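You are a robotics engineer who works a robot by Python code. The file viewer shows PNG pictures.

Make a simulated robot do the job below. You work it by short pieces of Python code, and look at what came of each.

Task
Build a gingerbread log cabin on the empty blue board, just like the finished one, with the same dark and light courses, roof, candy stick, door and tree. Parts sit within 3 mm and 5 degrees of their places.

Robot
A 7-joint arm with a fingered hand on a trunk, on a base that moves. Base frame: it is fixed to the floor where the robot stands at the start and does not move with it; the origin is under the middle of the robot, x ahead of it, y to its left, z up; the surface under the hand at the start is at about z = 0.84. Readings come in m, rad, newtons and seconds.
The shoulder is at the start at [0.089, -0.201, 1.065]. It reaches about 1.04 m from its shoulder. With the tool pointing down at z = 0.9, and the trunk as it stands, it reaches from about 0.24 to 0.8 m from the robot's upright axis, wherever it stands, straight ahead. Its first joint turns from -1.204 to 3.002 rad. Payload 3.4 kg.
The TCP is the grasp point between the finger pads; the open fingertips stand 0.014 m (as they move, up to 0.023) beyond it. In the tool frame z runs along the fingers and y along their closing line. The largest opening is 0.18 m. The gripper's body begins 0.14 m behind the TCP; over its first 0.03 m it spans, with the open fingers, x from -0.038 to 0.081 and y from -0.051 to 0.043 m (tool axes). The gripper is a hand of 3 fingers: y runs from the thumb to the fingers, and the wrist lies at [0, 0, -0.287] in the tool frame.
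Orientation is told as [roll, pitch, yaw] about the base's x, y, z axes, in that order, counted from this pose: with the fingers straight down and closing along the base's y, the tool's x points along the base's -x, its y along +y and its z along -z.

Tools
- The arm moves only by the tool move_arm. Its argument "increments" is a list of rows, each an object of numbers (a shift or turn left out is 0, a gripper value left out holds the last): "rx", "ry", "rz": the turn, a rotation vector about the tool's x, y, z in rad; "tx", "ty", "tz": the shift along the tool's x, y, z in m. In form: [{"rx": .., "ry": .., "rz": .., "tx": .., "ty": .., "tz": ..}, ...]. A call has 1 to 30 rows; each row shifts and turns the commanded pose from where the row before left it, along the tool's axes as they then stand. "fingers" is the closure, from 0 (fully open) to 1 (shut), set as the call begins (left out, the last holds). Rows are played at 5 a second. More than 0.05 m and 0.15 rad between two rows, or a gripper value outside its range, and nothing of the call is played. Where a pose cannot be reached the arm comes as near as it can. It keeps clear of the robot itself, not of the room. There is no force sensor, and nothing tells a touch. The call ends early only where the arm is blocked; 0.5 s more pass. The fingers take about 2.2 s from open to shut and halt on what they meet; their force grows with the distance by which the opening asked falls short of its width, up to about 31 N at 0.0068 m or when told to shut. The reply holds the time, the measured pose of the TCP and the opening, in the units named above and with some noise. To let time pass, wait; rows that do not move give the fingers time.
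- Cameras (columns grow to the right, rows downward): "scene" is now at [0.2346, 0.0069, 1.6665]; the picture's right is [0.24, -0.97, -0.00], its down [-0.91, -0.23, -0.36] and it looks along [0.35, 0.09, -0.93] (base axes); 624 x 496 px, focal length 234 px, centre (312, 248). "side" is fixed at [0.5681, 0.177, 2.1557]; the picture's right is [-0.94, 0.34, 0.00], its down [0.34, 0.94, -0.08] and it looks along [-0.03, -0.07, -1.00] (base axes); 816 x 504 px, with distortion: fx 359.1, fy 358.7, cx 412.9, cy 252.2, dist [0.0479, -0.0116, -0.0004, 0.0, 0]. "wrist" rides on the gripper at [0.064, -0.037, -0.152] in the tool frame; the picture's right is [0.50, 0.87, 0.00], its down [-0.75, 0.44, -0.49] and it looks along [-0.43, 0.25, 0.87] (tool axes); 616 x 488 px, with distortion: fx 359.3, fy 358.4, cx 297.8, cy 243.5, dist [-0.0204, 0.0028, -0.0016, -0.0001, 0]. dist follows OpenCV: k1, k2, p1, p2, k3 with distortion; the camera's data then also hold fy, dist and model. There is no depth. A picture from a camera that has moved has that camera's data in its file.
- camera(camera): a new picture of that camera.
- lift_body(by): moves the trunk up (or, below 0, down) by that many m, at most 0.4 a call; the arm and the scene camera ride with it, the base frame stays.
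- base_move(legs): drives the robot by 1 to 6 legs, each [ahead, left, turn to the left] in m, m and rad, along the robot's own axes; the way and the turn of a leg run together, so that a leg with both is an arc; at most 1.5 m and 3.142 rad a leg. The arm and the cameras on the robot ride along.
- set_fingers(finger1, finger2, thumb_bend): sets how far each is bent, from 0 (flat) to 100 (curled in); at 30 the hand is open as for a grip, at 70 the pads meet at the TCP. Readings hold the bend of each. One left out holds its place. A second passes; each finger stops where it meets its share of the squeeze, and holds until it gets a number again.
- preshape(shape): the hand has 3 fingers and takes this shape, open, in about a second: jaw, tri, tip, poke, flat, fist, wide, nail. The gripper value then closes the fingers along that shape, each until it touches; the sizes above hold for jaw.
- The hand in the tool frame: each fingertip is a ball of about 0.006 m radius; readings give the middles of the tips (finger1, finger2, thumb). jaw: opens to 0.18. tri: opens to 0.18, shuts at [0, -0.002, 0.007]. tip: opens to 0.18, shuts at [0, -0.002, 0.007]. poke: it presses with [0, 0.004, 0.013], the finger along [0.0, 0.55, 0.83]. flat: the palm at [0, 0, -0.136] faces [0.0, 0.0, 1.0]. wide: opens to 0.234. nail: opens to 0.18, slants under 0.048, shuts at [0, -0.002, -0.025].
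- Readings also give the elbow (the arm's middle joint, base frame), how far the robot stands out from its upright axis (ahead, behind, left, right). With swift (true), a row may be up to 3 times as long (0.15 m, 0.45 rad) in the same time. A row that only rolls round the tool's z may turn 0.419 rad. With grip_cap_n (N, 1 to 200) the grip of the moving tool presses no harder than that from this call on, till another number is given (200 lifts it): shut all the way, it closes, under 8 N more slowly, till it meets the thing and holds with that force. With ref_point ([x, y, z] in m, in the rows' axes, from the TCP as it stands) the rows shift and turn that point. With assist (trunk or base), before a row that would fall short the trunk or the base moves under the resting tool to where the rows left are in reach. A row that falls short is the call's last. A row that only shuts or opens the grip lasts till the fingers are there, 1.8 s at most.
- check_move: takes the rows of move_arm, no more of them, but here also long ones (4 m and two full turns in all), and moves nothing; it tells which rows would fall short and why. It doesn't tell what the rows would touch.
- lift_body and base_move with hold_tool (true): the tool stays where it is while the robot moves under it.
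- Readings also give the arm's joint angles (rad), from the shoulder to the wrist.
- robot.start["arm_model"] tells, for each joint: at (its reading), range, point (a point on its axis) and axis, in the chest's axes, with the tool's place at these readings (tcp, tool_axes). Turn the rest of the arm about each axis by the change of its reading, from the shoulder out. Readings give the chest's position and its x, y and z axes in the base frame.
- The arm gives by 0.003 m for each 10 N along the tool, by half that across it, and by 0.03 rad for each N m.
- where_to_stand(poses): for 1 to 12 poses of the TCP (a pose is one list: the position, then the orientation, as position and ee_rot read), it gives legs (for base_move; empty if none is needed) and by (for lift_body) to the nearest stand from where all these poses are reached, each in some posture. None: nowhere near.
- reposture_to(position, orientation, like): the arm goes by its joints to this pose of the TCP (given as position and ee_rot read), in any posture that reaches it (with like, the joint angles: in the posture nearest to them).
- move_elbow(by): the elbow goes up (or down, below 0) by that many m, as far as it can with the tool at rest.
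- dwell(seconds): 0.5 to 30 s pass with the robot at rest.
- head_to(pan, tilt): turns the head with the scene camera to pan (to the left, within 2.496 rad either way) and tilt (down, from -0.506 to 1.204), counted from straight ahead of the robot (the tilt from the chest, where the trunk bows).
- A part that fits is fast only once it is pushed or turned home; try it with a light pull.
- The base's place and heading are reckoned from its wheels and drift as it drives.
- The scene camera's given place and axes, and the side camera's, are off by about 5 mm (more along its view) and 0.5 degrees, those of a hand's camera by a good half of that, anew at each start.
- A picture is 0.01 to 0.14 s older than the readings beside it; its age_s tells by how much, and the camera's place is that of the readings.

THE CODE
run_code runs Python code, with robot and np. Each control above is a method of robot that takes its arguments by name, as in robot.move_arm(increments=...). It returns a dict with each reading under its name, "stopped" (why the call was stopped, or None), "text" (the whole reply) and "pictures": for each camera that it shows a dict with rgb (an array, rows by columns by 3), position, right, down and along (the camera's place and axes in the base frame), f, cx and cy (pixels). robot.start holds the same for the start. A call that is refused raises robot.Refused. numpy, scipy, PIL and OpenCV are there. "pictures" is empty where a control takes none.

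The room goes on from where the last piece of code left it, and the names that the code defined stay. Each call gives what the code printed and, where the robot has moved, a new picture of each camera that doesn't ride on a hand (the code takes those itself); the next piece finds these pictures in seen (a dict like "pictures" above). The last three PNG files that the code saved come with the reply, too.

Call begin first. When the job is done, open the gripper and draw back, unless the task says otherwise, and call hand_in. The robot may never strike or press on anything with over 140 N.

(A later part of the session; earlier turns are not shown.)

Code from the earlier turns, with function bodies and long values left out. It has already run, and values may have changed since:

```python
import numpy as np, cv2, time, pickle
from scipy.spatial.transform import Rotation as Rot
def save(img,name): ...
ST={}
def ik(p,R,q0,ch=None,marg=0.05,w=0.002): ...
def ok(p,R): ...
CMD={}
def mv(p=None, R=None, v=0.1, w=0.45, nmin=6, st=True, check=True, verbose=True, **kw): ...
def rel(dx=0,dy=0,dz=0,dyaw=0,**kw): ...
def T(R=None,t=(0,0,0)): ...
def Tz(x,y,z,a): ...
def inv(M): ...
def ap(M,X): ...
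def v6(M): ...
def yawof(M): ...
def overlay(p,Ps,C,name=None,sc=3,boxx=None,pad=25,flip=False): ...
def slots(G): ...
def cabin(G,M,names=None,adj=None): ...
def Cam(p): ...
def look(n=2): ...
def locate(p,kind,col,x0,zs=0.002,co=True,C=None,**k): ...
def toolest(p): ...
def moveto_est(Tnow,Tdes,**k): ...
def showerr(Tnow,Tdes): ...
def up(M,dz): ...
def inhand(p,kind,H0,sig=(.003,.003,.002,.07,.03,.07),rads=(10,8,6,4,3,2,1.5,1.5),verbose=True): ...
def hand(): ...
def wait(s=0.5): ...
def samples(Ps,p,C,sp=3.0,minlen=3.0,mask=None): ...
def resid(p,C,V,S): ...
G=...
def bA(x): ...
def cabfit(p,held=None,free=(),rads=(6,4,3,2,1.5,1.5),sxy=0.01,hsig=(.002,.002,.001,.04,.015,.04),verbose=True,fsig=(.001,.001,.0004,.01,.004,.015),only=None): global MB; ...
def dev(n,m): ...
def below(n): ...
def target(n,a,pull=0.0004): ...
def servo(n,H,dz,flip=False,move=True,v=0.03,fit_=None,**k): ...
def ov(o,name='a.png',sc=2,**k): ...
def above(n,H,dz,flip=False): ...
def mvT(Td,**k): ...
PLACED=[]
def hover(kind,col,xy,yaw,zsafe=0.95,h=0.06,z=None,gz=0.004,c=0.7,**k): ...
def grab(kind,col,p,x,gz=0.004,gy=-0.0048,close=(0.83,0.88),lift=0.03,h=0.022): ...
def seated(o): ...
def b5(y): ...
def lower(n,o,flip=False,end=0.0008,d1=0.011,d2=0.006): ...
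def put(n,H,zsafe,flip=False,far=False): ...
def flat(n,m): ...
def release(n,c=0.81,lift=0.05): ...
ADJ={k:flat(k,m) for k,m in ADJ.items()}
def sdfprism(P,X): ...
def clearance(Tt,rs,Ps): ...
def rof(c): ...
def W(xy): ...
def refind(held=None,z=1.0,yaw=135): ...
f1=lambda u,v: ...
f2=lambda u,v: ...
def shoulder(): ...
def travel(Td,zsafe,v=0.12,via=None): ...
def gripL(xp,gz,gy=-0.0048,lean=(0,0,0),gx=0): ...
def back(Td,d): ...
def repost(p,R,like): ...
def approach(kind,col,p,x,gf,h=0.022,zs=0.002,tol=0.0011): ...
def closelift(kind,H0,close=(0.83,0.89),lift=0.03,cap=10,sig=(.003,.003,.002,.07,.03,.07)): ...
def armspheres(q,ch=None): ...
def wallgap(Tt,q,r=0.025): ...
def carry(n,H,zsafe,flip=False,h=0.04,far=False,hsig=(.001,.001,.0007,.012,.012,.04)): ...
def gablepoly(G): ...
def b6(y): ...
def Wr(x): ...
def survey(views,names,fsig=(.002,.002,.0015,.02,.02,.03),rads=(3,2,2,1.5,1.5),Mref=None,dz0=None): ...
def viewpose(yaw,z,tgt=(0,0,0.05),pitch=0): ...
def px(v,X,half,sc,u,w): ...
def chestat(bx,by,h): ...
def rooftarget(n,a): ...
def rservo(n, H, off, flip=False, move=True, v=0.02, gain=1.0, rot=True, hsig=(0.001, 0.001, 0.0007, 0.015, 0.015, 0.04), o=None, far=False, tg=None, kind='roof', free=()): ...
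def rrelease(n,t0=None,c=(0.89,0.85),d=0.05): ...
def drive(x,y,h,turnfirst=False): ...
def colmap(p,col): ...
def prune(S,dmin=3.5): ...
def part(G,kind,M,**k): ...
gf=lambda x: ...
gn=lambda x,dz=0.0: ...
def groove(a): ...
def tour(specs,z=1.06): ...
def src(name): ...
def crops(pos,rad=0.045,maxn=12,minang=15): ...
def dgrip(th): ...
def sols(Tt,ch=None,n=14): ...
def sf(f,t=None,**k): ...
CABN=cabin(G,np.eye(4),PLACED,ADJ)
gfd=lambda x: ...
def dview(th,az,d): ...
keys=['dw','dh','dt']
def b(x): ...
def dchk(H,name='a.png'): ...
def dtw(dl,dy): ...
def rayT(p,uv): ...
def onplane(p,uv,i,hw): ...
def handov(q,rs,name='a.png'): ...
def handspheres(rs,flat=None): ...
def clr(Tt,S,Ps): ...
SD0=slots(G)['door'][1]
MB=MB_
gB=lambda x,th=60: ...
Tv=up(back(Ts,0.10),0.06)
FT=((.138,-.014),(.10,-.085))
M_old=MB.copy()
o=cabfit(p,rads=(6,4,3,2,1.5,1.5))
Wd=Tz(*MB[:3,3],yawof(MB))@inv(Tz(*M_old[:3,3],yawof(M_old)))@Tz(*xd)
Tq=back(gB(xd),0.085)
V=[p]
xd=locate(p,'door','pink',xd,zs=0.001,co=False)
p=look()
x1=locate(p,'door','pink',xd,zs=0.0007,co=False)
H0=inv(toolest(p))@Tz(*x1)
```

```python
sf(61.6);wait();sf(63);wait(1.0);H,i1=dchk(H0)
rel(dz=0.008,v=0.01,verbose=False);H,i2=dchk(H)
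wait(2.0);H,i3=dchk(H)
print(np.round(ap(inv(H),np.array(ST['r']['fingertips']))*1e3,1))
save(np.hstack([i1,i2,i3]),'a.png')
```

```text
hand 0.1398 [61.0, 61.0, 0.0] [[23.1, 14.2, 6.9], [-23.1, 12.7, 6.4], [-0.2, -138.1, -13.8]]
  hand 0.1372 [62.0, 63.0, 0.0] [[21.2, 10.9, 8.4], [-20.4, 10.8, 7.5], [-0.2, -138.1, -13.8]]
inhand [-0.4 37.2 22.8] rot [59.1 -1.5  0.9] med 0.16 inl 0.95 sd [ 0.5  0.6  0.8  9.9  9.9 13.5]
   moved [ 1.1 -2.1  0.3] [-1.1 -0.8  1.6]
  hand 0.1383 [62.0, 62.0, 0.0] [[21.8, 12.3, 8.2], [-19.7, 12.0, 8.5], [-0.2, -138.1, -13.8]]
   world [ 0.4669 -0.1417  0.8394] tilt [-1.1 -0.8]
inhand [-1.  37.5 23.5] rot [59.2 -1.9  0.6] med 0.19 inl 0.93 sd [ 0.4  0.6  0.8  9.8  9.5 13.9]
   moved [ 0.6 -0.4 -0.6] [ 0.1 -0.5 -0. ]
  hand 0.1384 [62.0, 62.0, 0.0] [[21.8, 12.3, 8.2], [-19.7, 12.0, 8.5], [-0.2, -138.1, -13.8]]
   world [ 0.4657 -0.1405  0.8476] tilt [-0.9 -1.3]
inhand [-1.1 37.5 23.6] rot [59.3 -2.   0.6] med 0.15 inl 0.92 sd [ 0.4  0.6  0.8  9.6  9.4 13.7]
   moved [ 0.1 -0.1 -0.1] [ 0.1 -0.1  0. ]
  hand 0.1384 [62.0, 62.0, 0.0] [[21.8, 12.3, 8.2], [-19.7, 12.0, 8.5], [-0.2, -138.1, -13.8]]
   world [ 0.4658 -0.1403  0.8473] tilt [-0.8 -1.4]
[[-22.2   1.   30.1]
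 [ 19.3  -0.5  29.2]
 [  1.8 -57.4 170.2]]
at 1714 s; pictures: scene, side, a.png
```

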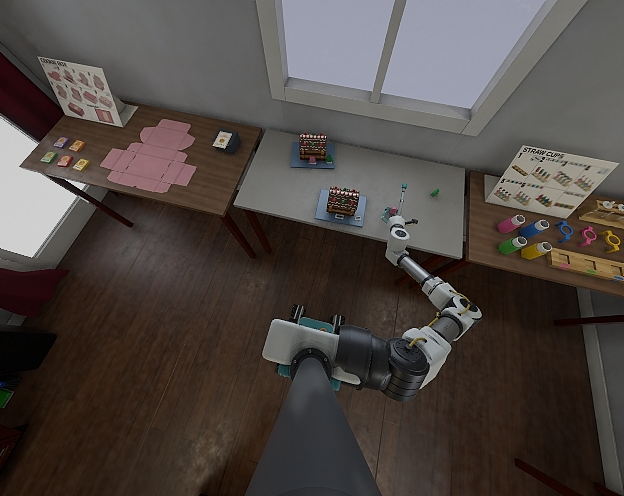

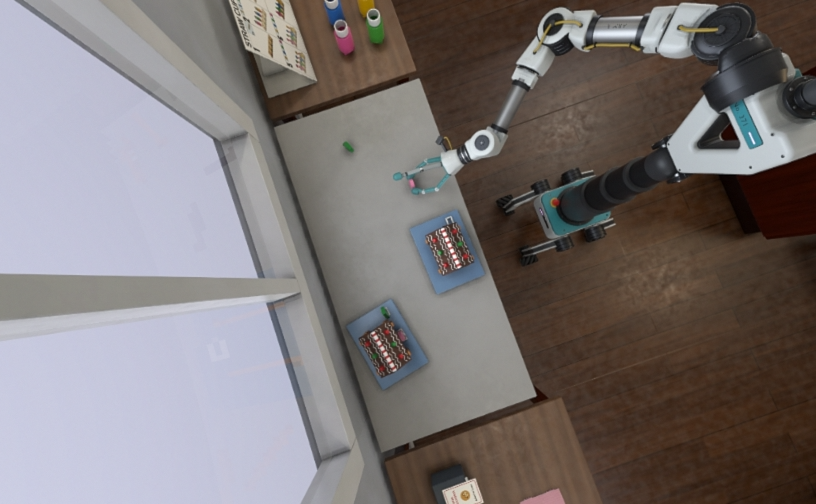

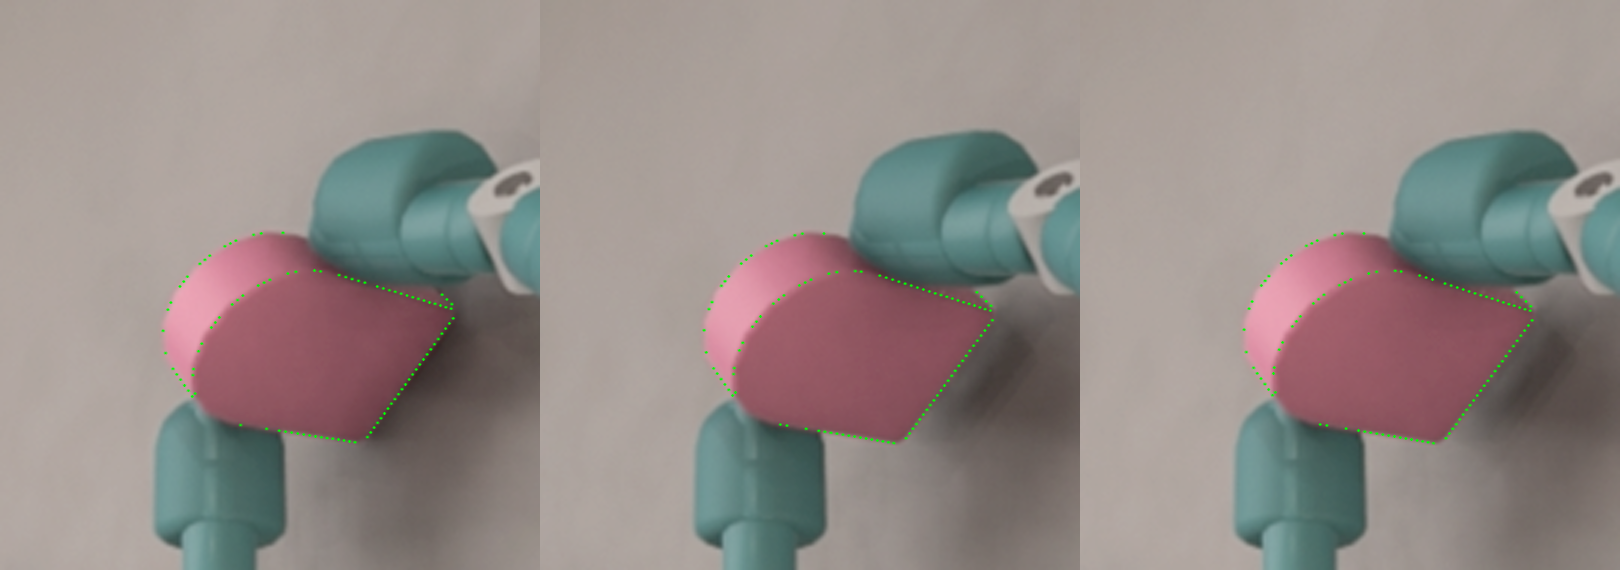

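```python
MBk=MB.copy();print(MB[:3,3])
for s in V+[p]:
    MB=MBk.copy();cabfit(s,rads=(10,8,5,4),verbose=False);o=cabfit(s,rads=(4,3,2,1.5,1.5));x1=locate(s,'door','pink',xd,zs=0.01,co=False)
    print('   door in board frame',np.round(ap(inv(o['M']),x1[None,:3])[0]*1e3,1),'sd',np.round(o['inf']['sd'][:6]*1e3,1))
ov(o,'a.png');MB=MBk.copy();save(p['rgb'],'w.png')
```

```text
[0.424  0.1301 0.8535]
cab [0.4242 0.1308 0.8523] yaw 3.49 tilt [ 0.02 -0.08] med 0.31 inl 0.82 n 478
locate door [ 0.4655 -0.1425  0.8386] yaw 90.7 score 0.00 med 0.09 inl 1.00 n 53
   door in board frame [  24.6 -275.3  -13.6] sd [0.3 0.3 0.2 1.7 1.4 2.5]
cab [0.4245 0.1306 0.8537] yaw 3.35 tilt [-0.02 -0.06] med 0.31 inl 0.83 n 216
locate door [ 0.4656 -0.1427  0.8398] yaw 91.5 score 0.00 med 0.13 inl 0.98 n 86
   door in board frame [  25.  -275.2  -14. ] sd [0.5 0.5 0.3 1.9 1.8 4. ]
cab [0.4241 0.1315 0.8516] yaw 4.22 tilt [-0.01 -0.05] med 0.30 inl 0.77 n 185
locate door [ 0.4652 -0.1426  0.8386] yaw 91.3 score 0.00 med 0.14 inl 0.93 n 94
   door in board frame [  20.8 -276.4  -13.1] sd [0.6 0.9 0.4 1.9 1.7 6.9]
at 1714 s; pictures: a.png, w.png
```

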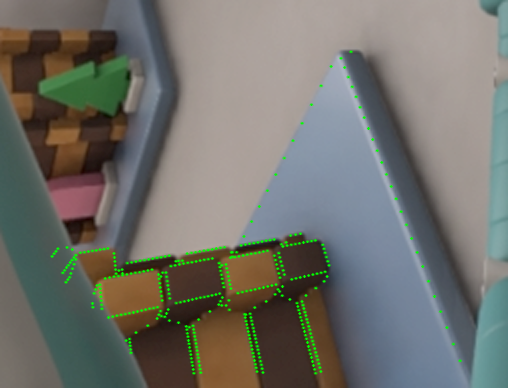

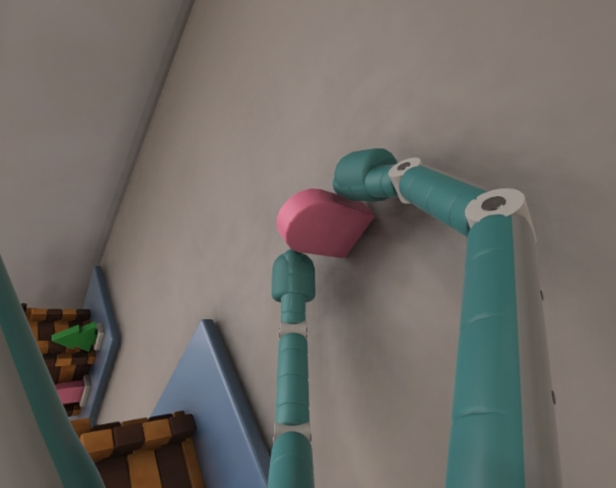

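```python
for k in keys: G[k]*=0.99
for i in range(3): H,_=dchk(H)
print(np.round(ap(inv(H),np.array(ST['r']['fingertips']))*1e3,1));HD=H.copy()
SH=handspheres([.025,.023,.1],FT)
def dpose(dx,dy,dz): return T(None,(dx,dy,dz))@SD0
for dy in (-0.12,-0.08,-0.055,-0.03,0): print(dy,clr(dpose(-0.024,dy,0.022)@inv(H),SH,CABN))
for dx,dz in ((0,.022),(0,.013),(0,0)): print(dx,dz,clr(dpose(dx,0,dz)@inv(H),SH,CABN))
rel(dz=0.03,v=0.03,verbose=False,st=False);CMD['off']=CMD['p']-ST['p']
Tq=MB@dpose(-0.024,-0.20,0.025)@inv(H);mv(Tq[:3,3],Tq[:3,:3],v=0.05)
o=cabfit(look(),('door',H),rads=(6,4,3,2,1.5,1.5));print(np.round((inv(o['M'])@o['Tt']@o['H'])[:3,3]*1e3,1))
Tq=MB@dpose(-0.024,0,0.022)@inv(H);mv(Tq[:3,3],Tq[:3,:3],v=0.05)
def dsv(off=None,gain=1.0,rot=False,v=0.01,hsig=(.0007,.0007,.0007,.03,.015,.02),kind='door',tg=None):
    # off: wanted offset in the board's axes
    tg=SD0 if tg is None else tg
    o=cabfit(look(),(kind,HD),rads=(5,4,3,2,1.5,1.5),hsig=hsig,verbose=False);assert o['inf']['inl']>0.7,'poor fit'
    now=inv(o['M'])@o['Tt']@o['H'];e=now[:3,3]-tg[:3,3];w=Rot.from_matrix(now[:3,:3]@tg[:3,:3].T).as_rotvec();o['e']=e;o['w']=w;dH=v6(inv(HD)@o['H'])
    print('  part-slot mm',np.round(e*1e3,1),'deg',np.round(np.degrees(w),1),'| in hand',np.round(dH[:3]*1e3,1),np.round(np.degrees(dH[3:]),1),'inl %.2f'%o['inf']['inl'])
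    if off is not None:
        want=e+np.broadcast_to(gain,3)*(np.array(off)-e);Tn=T(tg[:3,:3] if rot else now[:3,:3],tg[:3,3]+want)
        moveto_est(o['Tt'],o['M']@Tn@inv(o['H']),v=v,w=0.1,verbose=False)
    return o
o=dsv();ov(o,'a.png',sc=3)
```

```text
inhand [-0.8 37.1 22.5] rot [59.6 -2.1  0.9] med 0.19 inl 0.89 sd [ 0.4  0.6  0.8  9.8  9.3 14.8]
   moved [-0.4  0.8  1. ] [0.3 0.1 0.3]
  hand 0.1384 [62.0, 62.0, 0.0] [[21.8, 12.3, 8.2], [-19.7, 12.0, 8.5], [-0.2, -138.1, -13.8]]
   world [ 0.465  -0.1407  0.8483] tilt [-0.5 -1.3]
inhand [-0.6 37.  22.1] rot [59.5 -2.1  0.7] med 0.17 inl 0.89 sd [ 0.4  0.6  0.8  9.7  9.4 14.2]
   moved [-0.1  0.2  0.3] [-0.1 -0.1 -0.1]
  hand 0.1384 [62.0, 62.0, 0.0] [[21.8, 12.3, 8.2], [-19.7, 12.0, 8.5], [-0.2, -138.1, -13.8]]
   world [ 0.4648 -0.1408  0.8486] tilt [-0.6 -1.4]
inhand [-0.5 36.9 22. ] rot [59.4 -2.1  0.7] med 0.18 inl 0.90 sd [ 0.3  0.5  0.7  9.6  9.3 14. ]
   moved [-0.1  0.1  0.2] [-0.1 -0.  -0. ]
  hand 0.1384 [62.0, 62.0, 0.0] [[21.8, 12.3, 8.2], [-19.7, 12.0, 8.5], [-0.2, -138.1, -13.8]]
   world [ 0.4646 -0.1409  0.8487] tilt [-0.7 -1.4]
[[-21.7  -0.1  28.7]
 [ 19.8  -1.6  27.8]
 [  2.2 -58.3 168.8]]
-0.12 (34.4, 'GR', array([-33.,  12.,   3.]))
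-0.08 (23.6, 'GR', array([-27.,   9.,   4.]))
-0.055 (26.9, 'GR', array([-20.,  12.,   7.]))
-0.03 (24.9, 'GR', array([25., 11.,  6.]))
0 (28.7, 'GL', array([-29.,  10.,   6.]))
0 0.022 (9.8, 'L2F', array([-25.,  12.,   8.]))
0 0.013 (9.6, 'L1F', array([-25.,  12.,   8.]))
0 0 (8.9, 'sock', array([-24.,  20.,   6.]))
at [ 0.3521 -0.0743  0.9227] cmd-meas [-0.6 -0.2 -1.8] [-0.45  0.19  0.16] q [ 0.69  0.87 -1.43  1.9  -0.3  -1.02 -1.53] ns 3
cab [0.4239 0.13   0.8532] yaw 3.69 tilt [ 0.04 -0.14] med 0.25 inl 0.86 n 797
  H [-0.5 36.8 21.9] [59.3 -2.   0.7]
[ -84.1 -199.3   26.7]
at [0.3407 0.127  0.9206] cmd-meas [-1.9 -2.  -2.7] [-0.47  0.23  0.21] q [ 0.73  0.41 -1.5   1.75 -0.31 -1.33 -1.58] ns 2
  part-slot mm [-21.8   1.8  25.1] deg [ 0.5  0.1 -0.2] | in hand [0.  0.3 0.2] [ 0.3 -0.1 -0. ] inl 0.80
at 1725 s; pictures: scene, side, a.png
```

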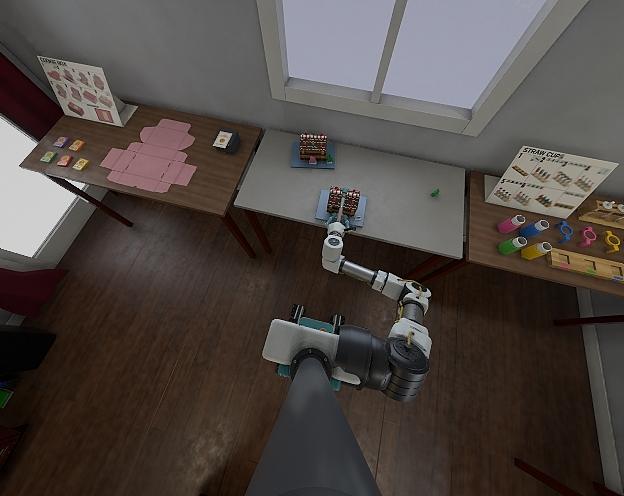

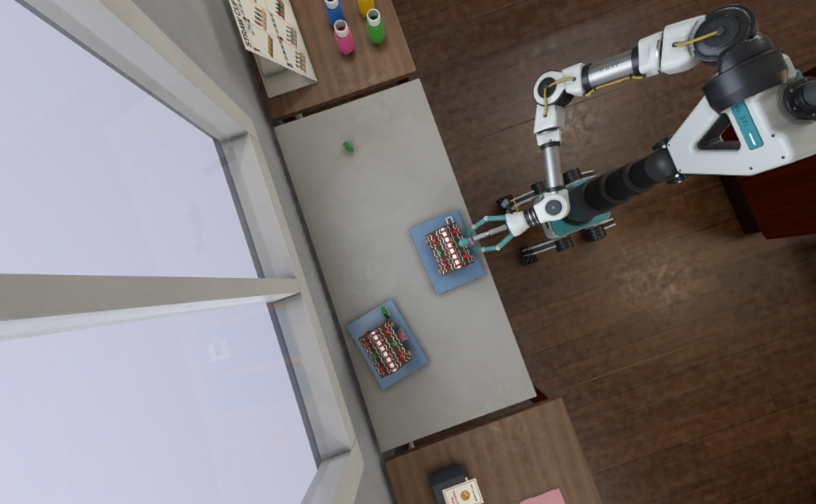

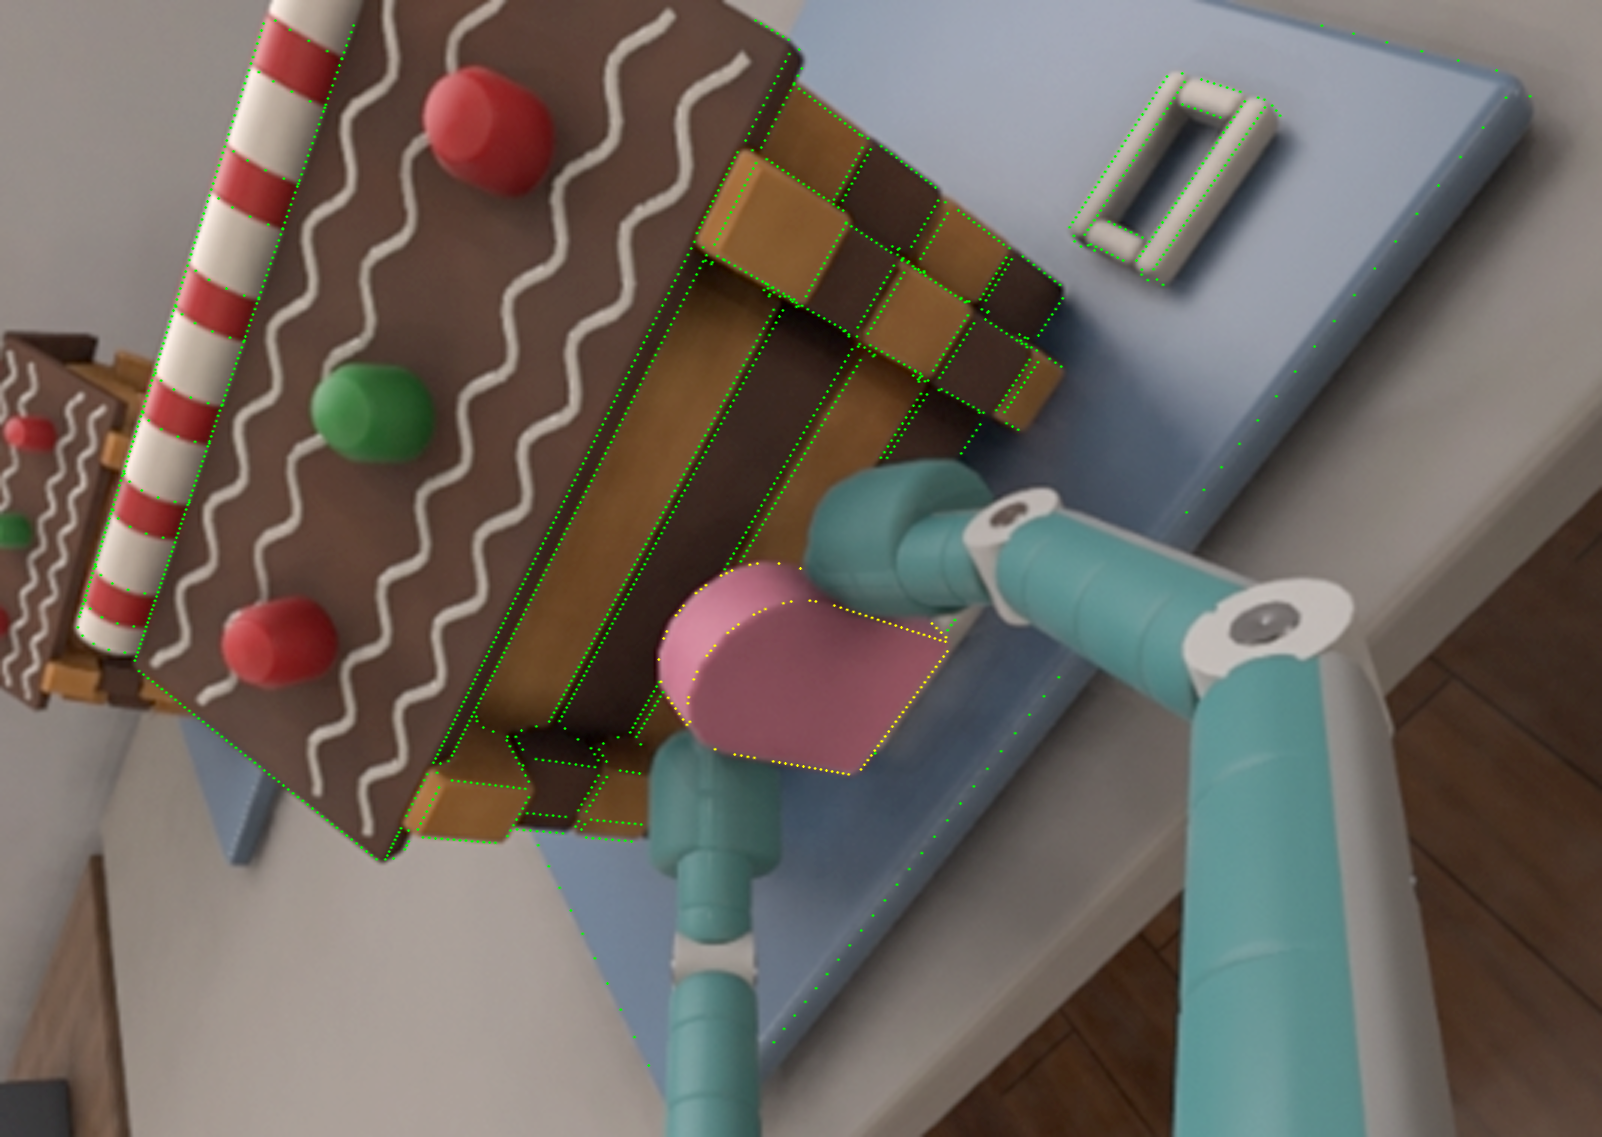

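```python
o=dsv((-0.010,0,0.016),rot=True,v=0.015)
o=dsv((-0.002,0,0.0145),gain=0.9,v=0.008)
for i in range(5):
    o=dsv()
    if abs(o['e'][:2]).max()<0.0005 and o['e'][2]<0.0145: break
    rel(*(o['M'][:3,:3]@(0.65*(np.array([0,0,0.0125])-o['e']))),v=0.005,nmin=5,verbose=False)
ov(o,'a.png',sc=5,boxx=(220,130,440,320))
```

```text
part-slot mm [-21.8   1.8  25.1] deg [ 0.5  0.1 -0.2] | in hand [0.  0.3 0.2] [ 0.3 -0.1  0. ] inl 0.80
  part-slot mm [-10.2   0.6  15.7] deg [ 0.  -0.1 -0.1] | in hand [0.1 0.1 0.2] [ 0.1 -0.1  0.1] inl 0.80
  part-slot mm [-3.   0.1 14.8] deg [-0.1  0.2 -0.1] | in hand [-0.   0.4  0.2] [0.4 0.  0.1] inl 0.78
  part-slot mm [-1.6 -0.7 14.2] deg [-0.   0.2 -0.1] | in hand [0.  0.3 0.2] [0.4 0.  0. ] inl 0.77
  part-slot mm [-0.2 -1.1 12.7] deg [ 0.1  0.2 -0.1] | in hand [0.1 0.3 0.2] [ 0.4 -0.1 -0. ] inl 0.79
  part-slot mm [-0.2  0.6 13.2] deg [-0.   0.2 -0. ] | in hand [-0.1  0.4  0.2] [0.3 0.  0.1] inl 0.79
  part-slot mm [ 0.5 -0.6 12.6] deg [ 0.1  0.2 -0.1] | in hand [0.1 0.3 0.2] [ 0.4 -0.2  0.1] inl 0.78
at 1742 s; pictures: scene, side, a.png
```

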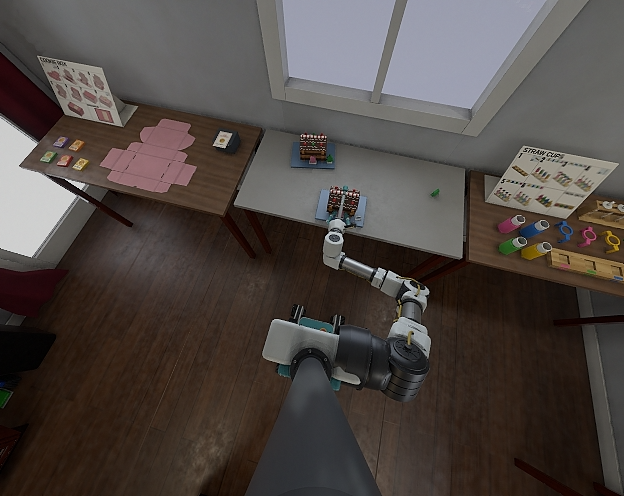

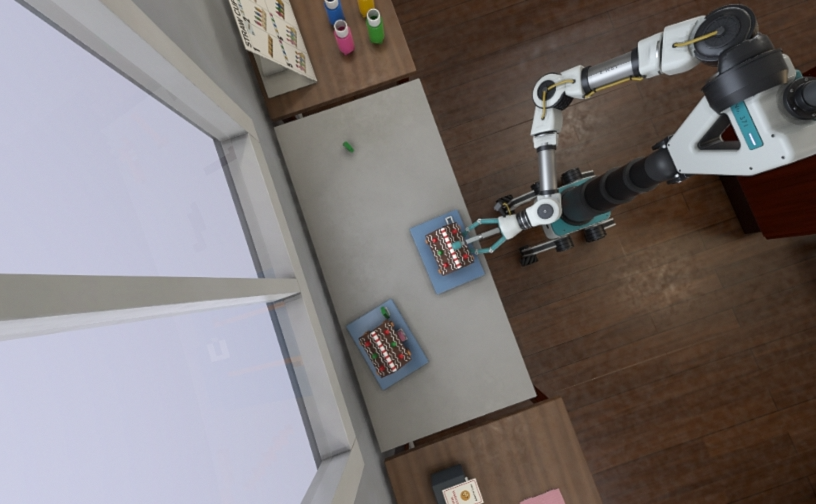

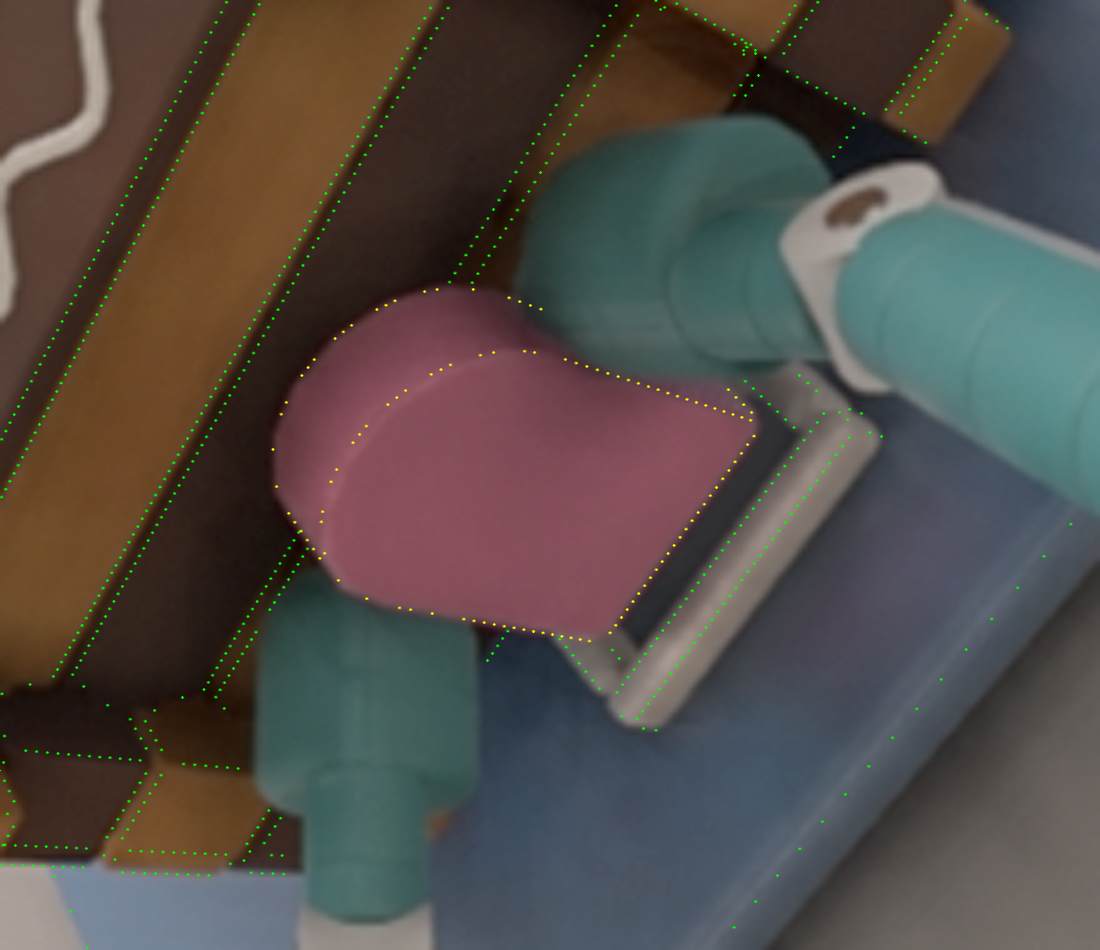

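```python
ims=[]
def descend(o,zs,kind='door',tg=None,g=0.5,boxx=(240,150,420,310)):
    for z in zs:
        rel(*(o['M'][:3,:3]@np.r_[-g*o['e'][:2],0.9*(z-o['e'][2])]),v=0.004,nmin=5,verbose=False)
        o=dsv(kind=kind,tg=tg,hsig=(.0015,.0015,.0015,.05,.03,.03));ims.append(ov(o,None,sc=3,boxx=boxx));dH=v6(inv(HD)@o['H'])
        if abs(dH[:3]).max()>0.0014 or abs(dH[3:]).max()>0.035: print('shifted');break
    return o
o=descend(o,(0.0095,0.0065,0.0035,0.001))
while len(ims)<4: ims.append(ims[-1]*0)
save(np.vstack([np.hstack(ims[:2]),np.hstack(ims[2:4])]),'a.png');hand()
```

```text
part-slot mm [-0.6  0.  10. ] deg [ 0.1  0.1 -0.3] | in hand [-0.2  0.7  0.5] [ 0.3 -0.1 -0.2] inl 0.78
  part-slot mm [-1.   0.5  6.3] deg [-0.1 -0.4  0.5] | in hand [-0.2  0.4  0.5] [-0.3  0.   0.5] inl 0.77
  part-slot mm [-0.3 -0.3  4.3] deg [-0.  -0.3  0.6] | in hand [-0.2  0.4  0.5] [-0.1 -0.   0.7] inl 0.76
  part-slot mm [0.7 0.6 1.9] deg [0.2 0.7 0.8] | in hand [-0.   0.7  0.6] [ 0.9 -0.3  0.9] inl 0.77
  hand 0.1386 [62.0, 63.0, 0.0] [[21.8, 12.3, 8.2], [-19.7, 12.0, 8.5], [-0.2, -138.1, -13.8]]
at 1752 s; pictures: scene, side, a.png
```

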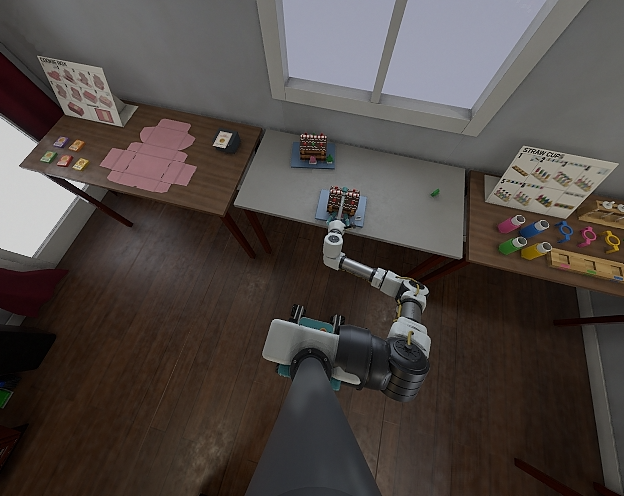

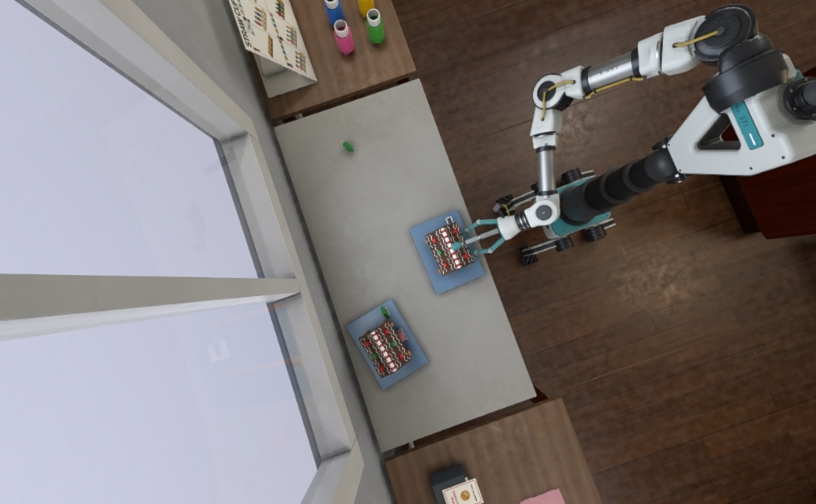

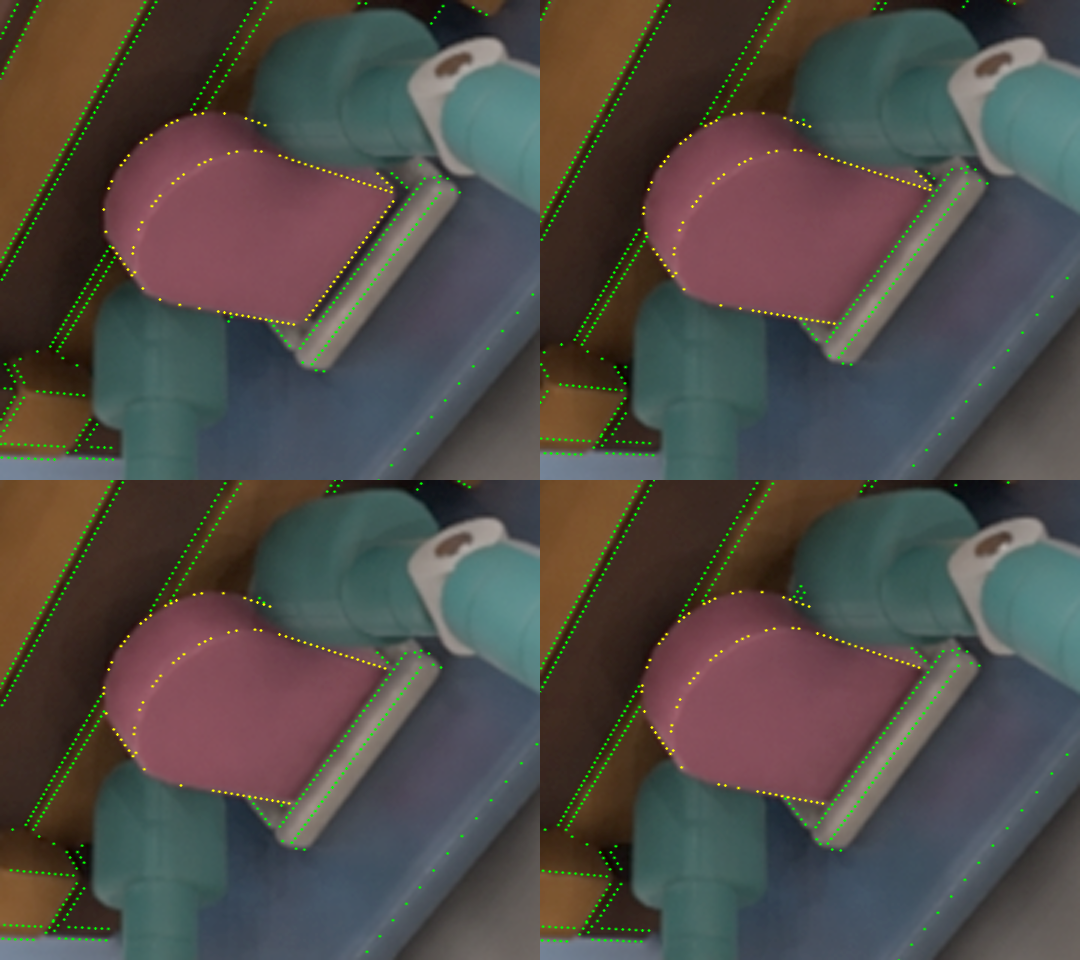

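```python
ims=[];o=descend(o,(0.0006,),g=0.5)
for f in (61.5,60,58.5):
    sf(f);wait();o=dsv(hsig=(.002,.002,.002,.05,.03,.03));ims.append(ov(o,None,sc=3,boxx=(240,150,420,310)))
save(np.vstack([np.hstack(ims[:2]),np.hstack(ims[2:4])]),'a.png')
print(clr(inv(o['M'])@o['Tt'],handspheres([.034,.034,.1],FT),CABN))
```

```text
part-slot mm [0.4 0.5 1.4] deg [-0.1  0.7  0.7] | in hand [ 0.2 -0.1  1.8] [0.9 0.  0.8] inl 0.77
shifted
  hand 0.1402 [61.0, 61.0, 0.0] [[23.8, 13.0, 7.8], [-24.2, 12.6, 7.2], [-0.2, -138.1, -13.8]]
  part-slot mm [-0.   0.3  1.8] deg [-0.1  0.9  0.5] | in hand [0.2 0.3 2.7] [1.  0.  0.6] inl 0.75
  hand 0.1413 [60.0, 60.0, 0.0] [[25.2, 15.2, 7.5], [-25.1, 14.9, 8.7], [-0.2, -138.1, -13.8]]
  part-slot mm [-0.5  0.   2.2] deg [-0.1  0.8  0.3] | in hand [-0.2  0.7  3.1] [1.  0.1 0.4] inl 0.75
  hand 0.1442 [58.0, 58.0, 0.0] [[29.0, 17.1, 7.0], [-28.8, 17.9, 7.5], [-0.2, -138.1, -13.8]]
  part-slot mm [-0.6 -0.2  2.4] deg [-0.3  0.6  0.3] | in hand [-0.4  0.9  3.3] [0.7 0.3 0.4] inl 0.75
(6.4, 'S0L', array([-39.,  19.,   7.]))
at 1759 s; pictures: scene, side, a.png
```

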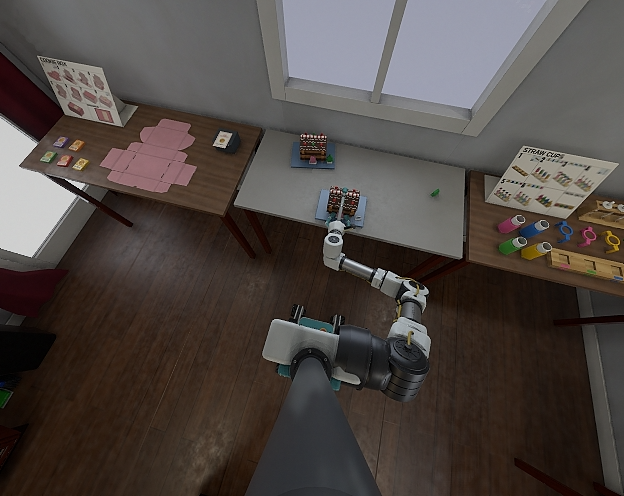

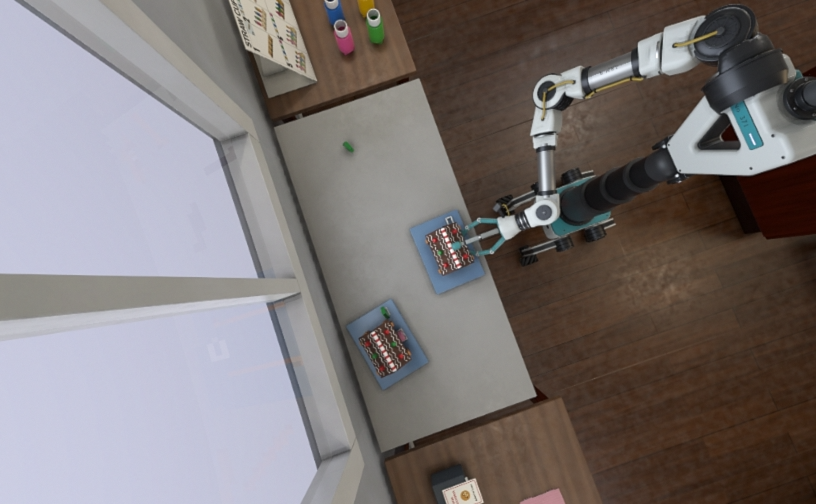

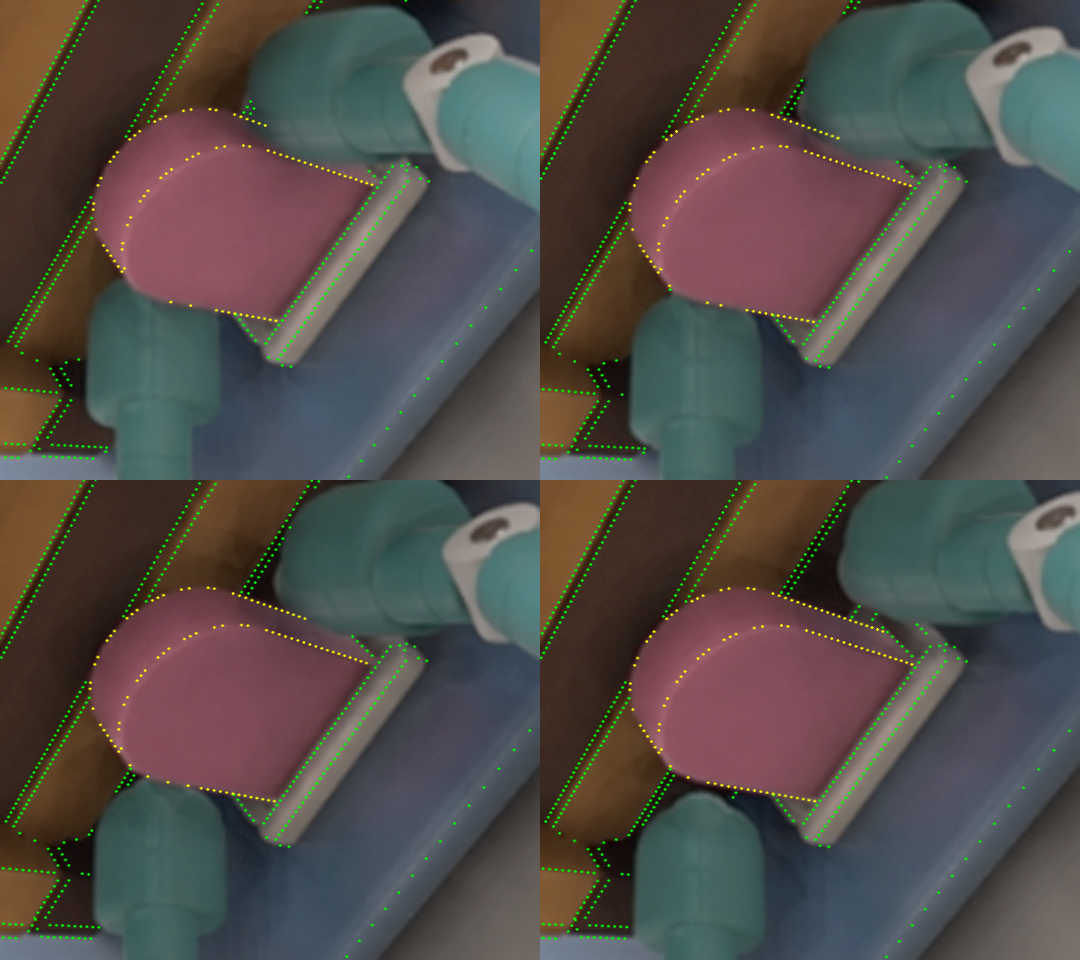

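```python
PLACED.append('door');ADJ['door']=inv(o['M'])@o['Tt']@o['H']
z=CMD['R'][:,2];rel(*(-z*0.02),v=0.015,st=False,verbose=False);rel(*(-z*0.04),v=0.04,verbose=False)
sf(30);wait(1.0);wait(1.0);hand()
FV=[look(3)]
T0=T(CMD['R'],CMD['p']);c=ap(MB,np.array([[-0.061,0,0.04]]))[0]
def orbit(az,el,d=0.0):
    Rr=Rot.from_rotvec([0,0,np.radians(az)]).as_matrix()@Rot.from_rotvec(MB[:3,1]*np.radians(el)).as_matrix()
    return back(T(None,c)@T(Rr)@T(None,-c)@T0,d)
SO=handspheres([.096,.096,.1],FT)
OV=[orbit(0,0,0.03),orbit(25,-10,0.04),orbit(0,-18,0.04),orbit(-30,-10,0.04),orbit(-45,0,0.05)]
for Tv in OV:
    q,e=ik(Tv[:3,3],Tv[:3,:3],ST['q']);X=ap(Tv,SO[:,:3]);m=X[:,0]>0.25
    print(Tv[:3,3],clr(inv(MB)@Tv,SO,CABN)[:2],ok(Tv[:3,3],Tv[:3,:3])[:60],q.round(2),'low',(X[:,2]-SO[:,3]).min().round(3))
save(FV[0]['rgb'],'w.png')
```

```text
hand 0.1688 [42.0, 42.0, 0.0] [[60.3, 33.5, 8.8], [-60.1, 35.3, 8.0], [-0.2, -138.1, -13.8]]
  hand 0.1843 [33.0, 31.0, 0.0] [[76.5, 44.2, 8.0], [-82.2, 47.9, 7.8], [-0.2, -138.1, -13.8]]
[0.2835 0.1237 0.9374] (66.0, 'board') every row is in reach [ 0.69  0.45 -1.54  1.92 -0.35 -1.45 -1.6 ] low 0.881
[0.2778 0.0831 0.9264] (34.7, 'board') every row is in reach [ 0.66  0.82 -1.57  1.88 -0.75 -0.74 -1.39] low 0.866
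[0.2641 0.1229 0.9128] (60.7, 'board') every row is in reach [ 0.61  0.44 -1.69  1.69 -0.8  -1.41 -1.29] low 0.851
[0.2792 0.1711 0.9264] (19.4, 'board') every row is in reach [ 0.64 -0.03 -1.54  1.34 -0.5  -1.86 -1.32] low 0.866
[0.293  0.1925 0.9475] (40.9, 'board') every row is in reach [ 0.69 -0.27 -1.33  1.09 -0.37 -1.96 -1.32] low 0.891
at 1766 s; pictures: scene, side, w.png
```

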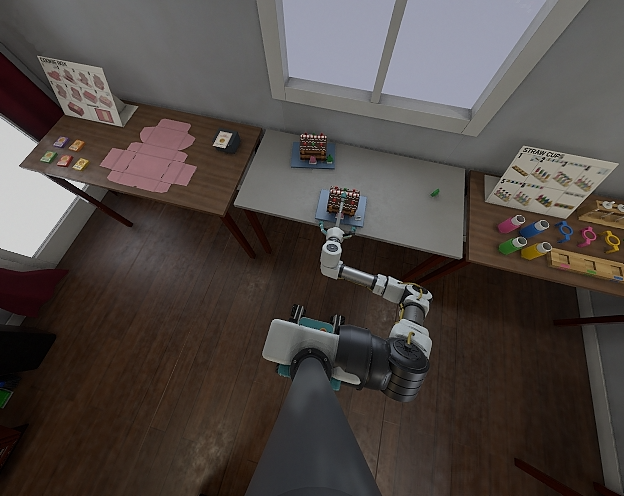

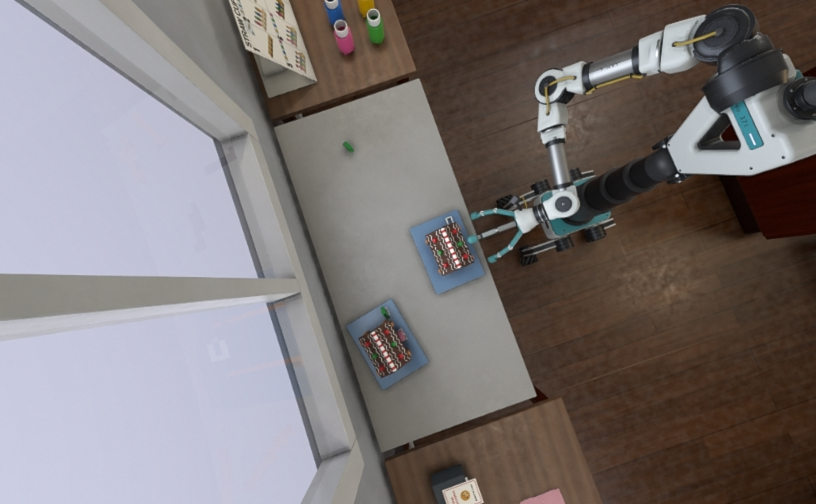

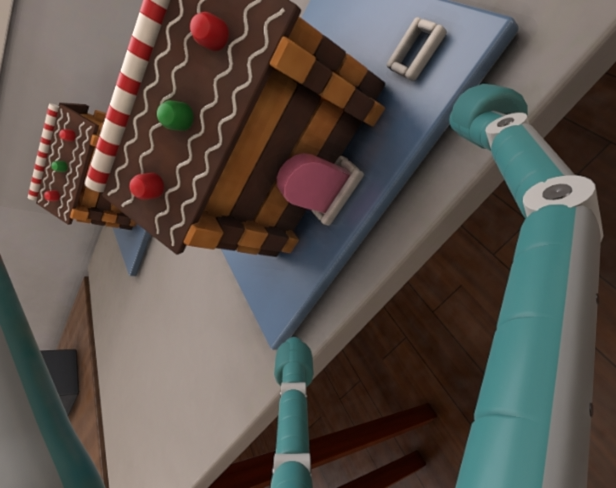

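```python
for Tv in [orbit(0,0,0.03),orbit(28,-8,0.06),orbit(0,-17,0.045),orbit(-32,-3,0.06)]:
    c_=clr(inv(MB)@Tv,SO,CABN)[0];assert c_>35,c_
    mv(Tv[:3,3],Tv[:3,:3],v=0.05,w=0.25,verbose=False);FV.append(look(3))
for k in keys: G[k]/=0.99
a,B=survey(FV,['door','GL','GR','RF','stick','L3F','L2F','L1F','L0F'])
ims=[overlay(v,Ps,C,sc=1,boxx=(0,0,616,488)) for v,(Ps,C) in zip(FV[1:],B[1:])];save(np.vstack([np.hstack(ims[:2]),np.hstack(ims[2:])]),'a.png')
```

```text
med 0.19 inl 0.89
door   off mm [ 0.  -0.   0.8] deg [-0.5  0.7 -0.1] sd [0.2 0.4 0.3]
GL     off mm [-1.6  1.  -0.5] deg [ 0.3 -0.6  1.1] sd [0.4 0.9 0.8]
GR     off mm [-0.2  0.2 -0.6] deg [-0.1 -0.8  1. ] sd [0.3 1.  0.7]
RF     off mm [-0.5 -1.6  0.1] deg [0.1 0.3 0.7] sd [0.1 0.2 0.2]
stick  off mm [-1.3  0.2 -1.7] deg [0.1 0.2 0.9] sd [0.1 0.3 0.1]
L3F    off mm [-0.7 -0.1 -1. ] deg [0.1 0.3 0.8] sd [0.1 0.3 0.2]
L2F    off mm [-0.3 -0.3 -2.1] deg [0.1 0.3 0.5] sd [0.1 0.3 0.2]
L1F    off mm [-0.5 -0.   0.2] deg [0.1 0.1 0.5] sd [0.1 0.3 0.3]
L0F    off mm [ 0.1  0.1 -0.2] deg [ 0.  -0.1  0.2] sd [0.1 0.3 0.3]
at 1782 s; pictures: scene, side, a.png
```

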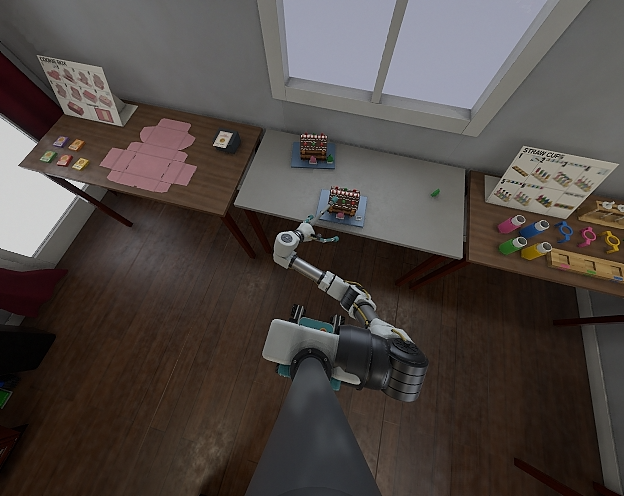

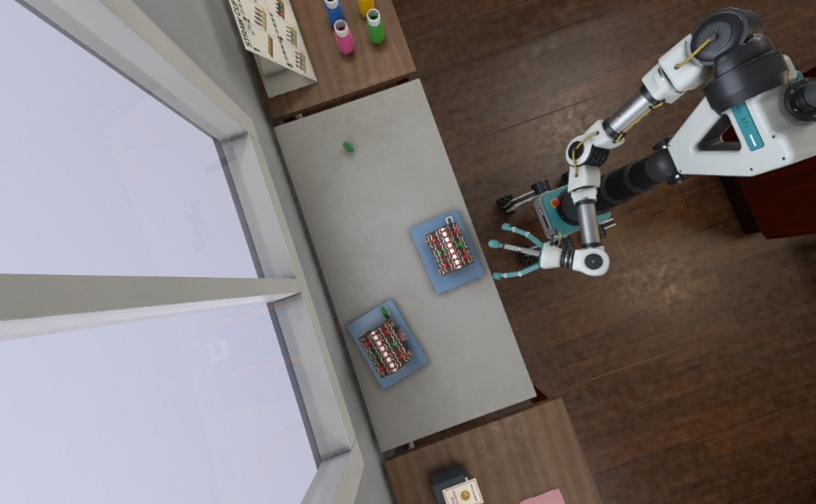

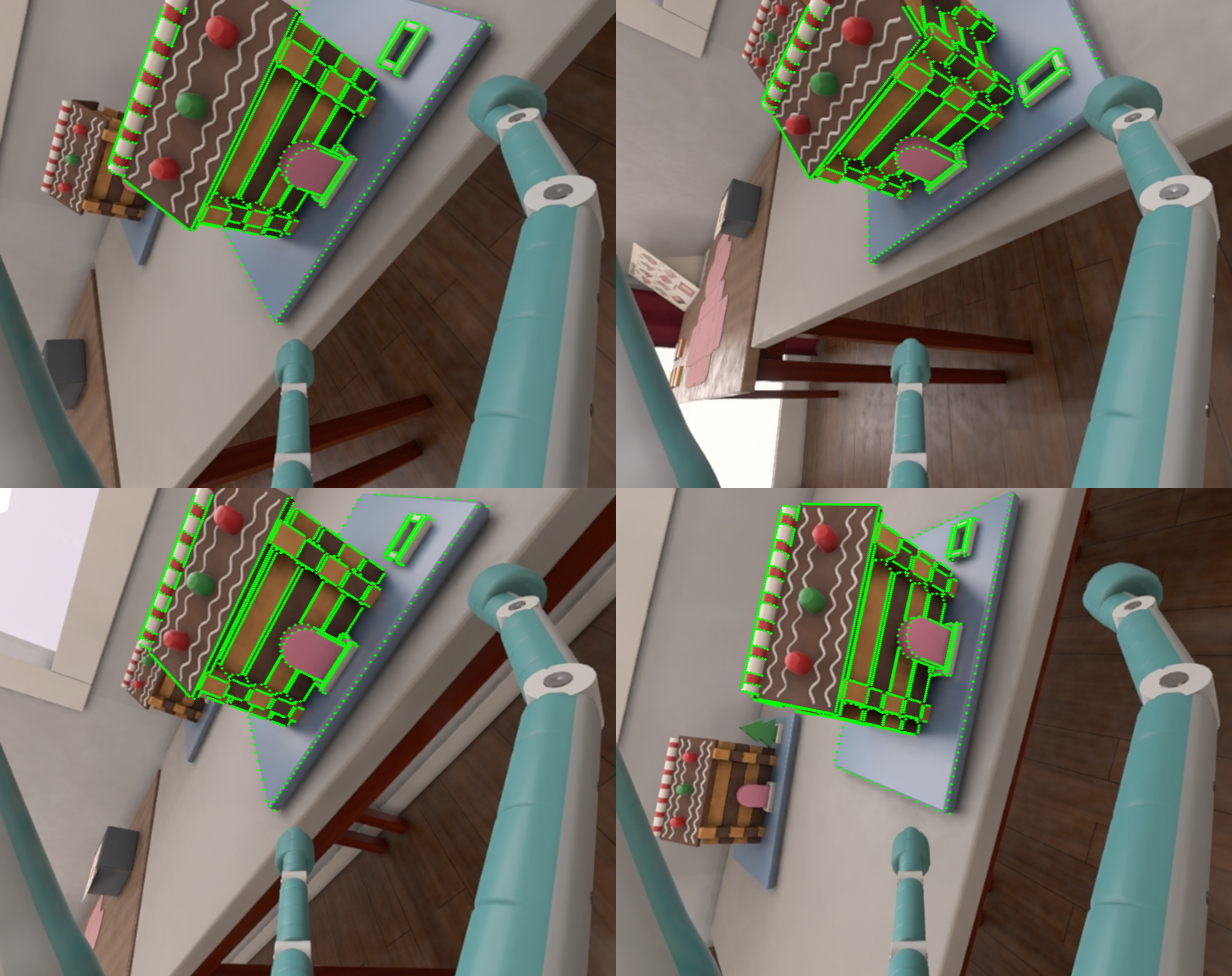

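```python
ADJ['door']=a['door'];mv(orbit(0,0,0.06)[:3,3],orbit(0,0,0.06)[:3,:3],v=0.06,w=0.3,verbose=False)
CABN=cabin(G,np.eye(4),PLACED,ADJ);ST0=slots(G)['tree'][1]
CN=[P for P in CABN if 'name' in P];CB=[P for P in CABN if 'name' not in P]
from matplotlib.path import Path as MP
```

```text
Traceback (most recent call last):
  File "code145", line 4, in <module>
    from matplotlib.path import Path as MP
ModuleNotFoundError: No module named 'matplotlib'
at 1785 s; pictures: scene, side
```

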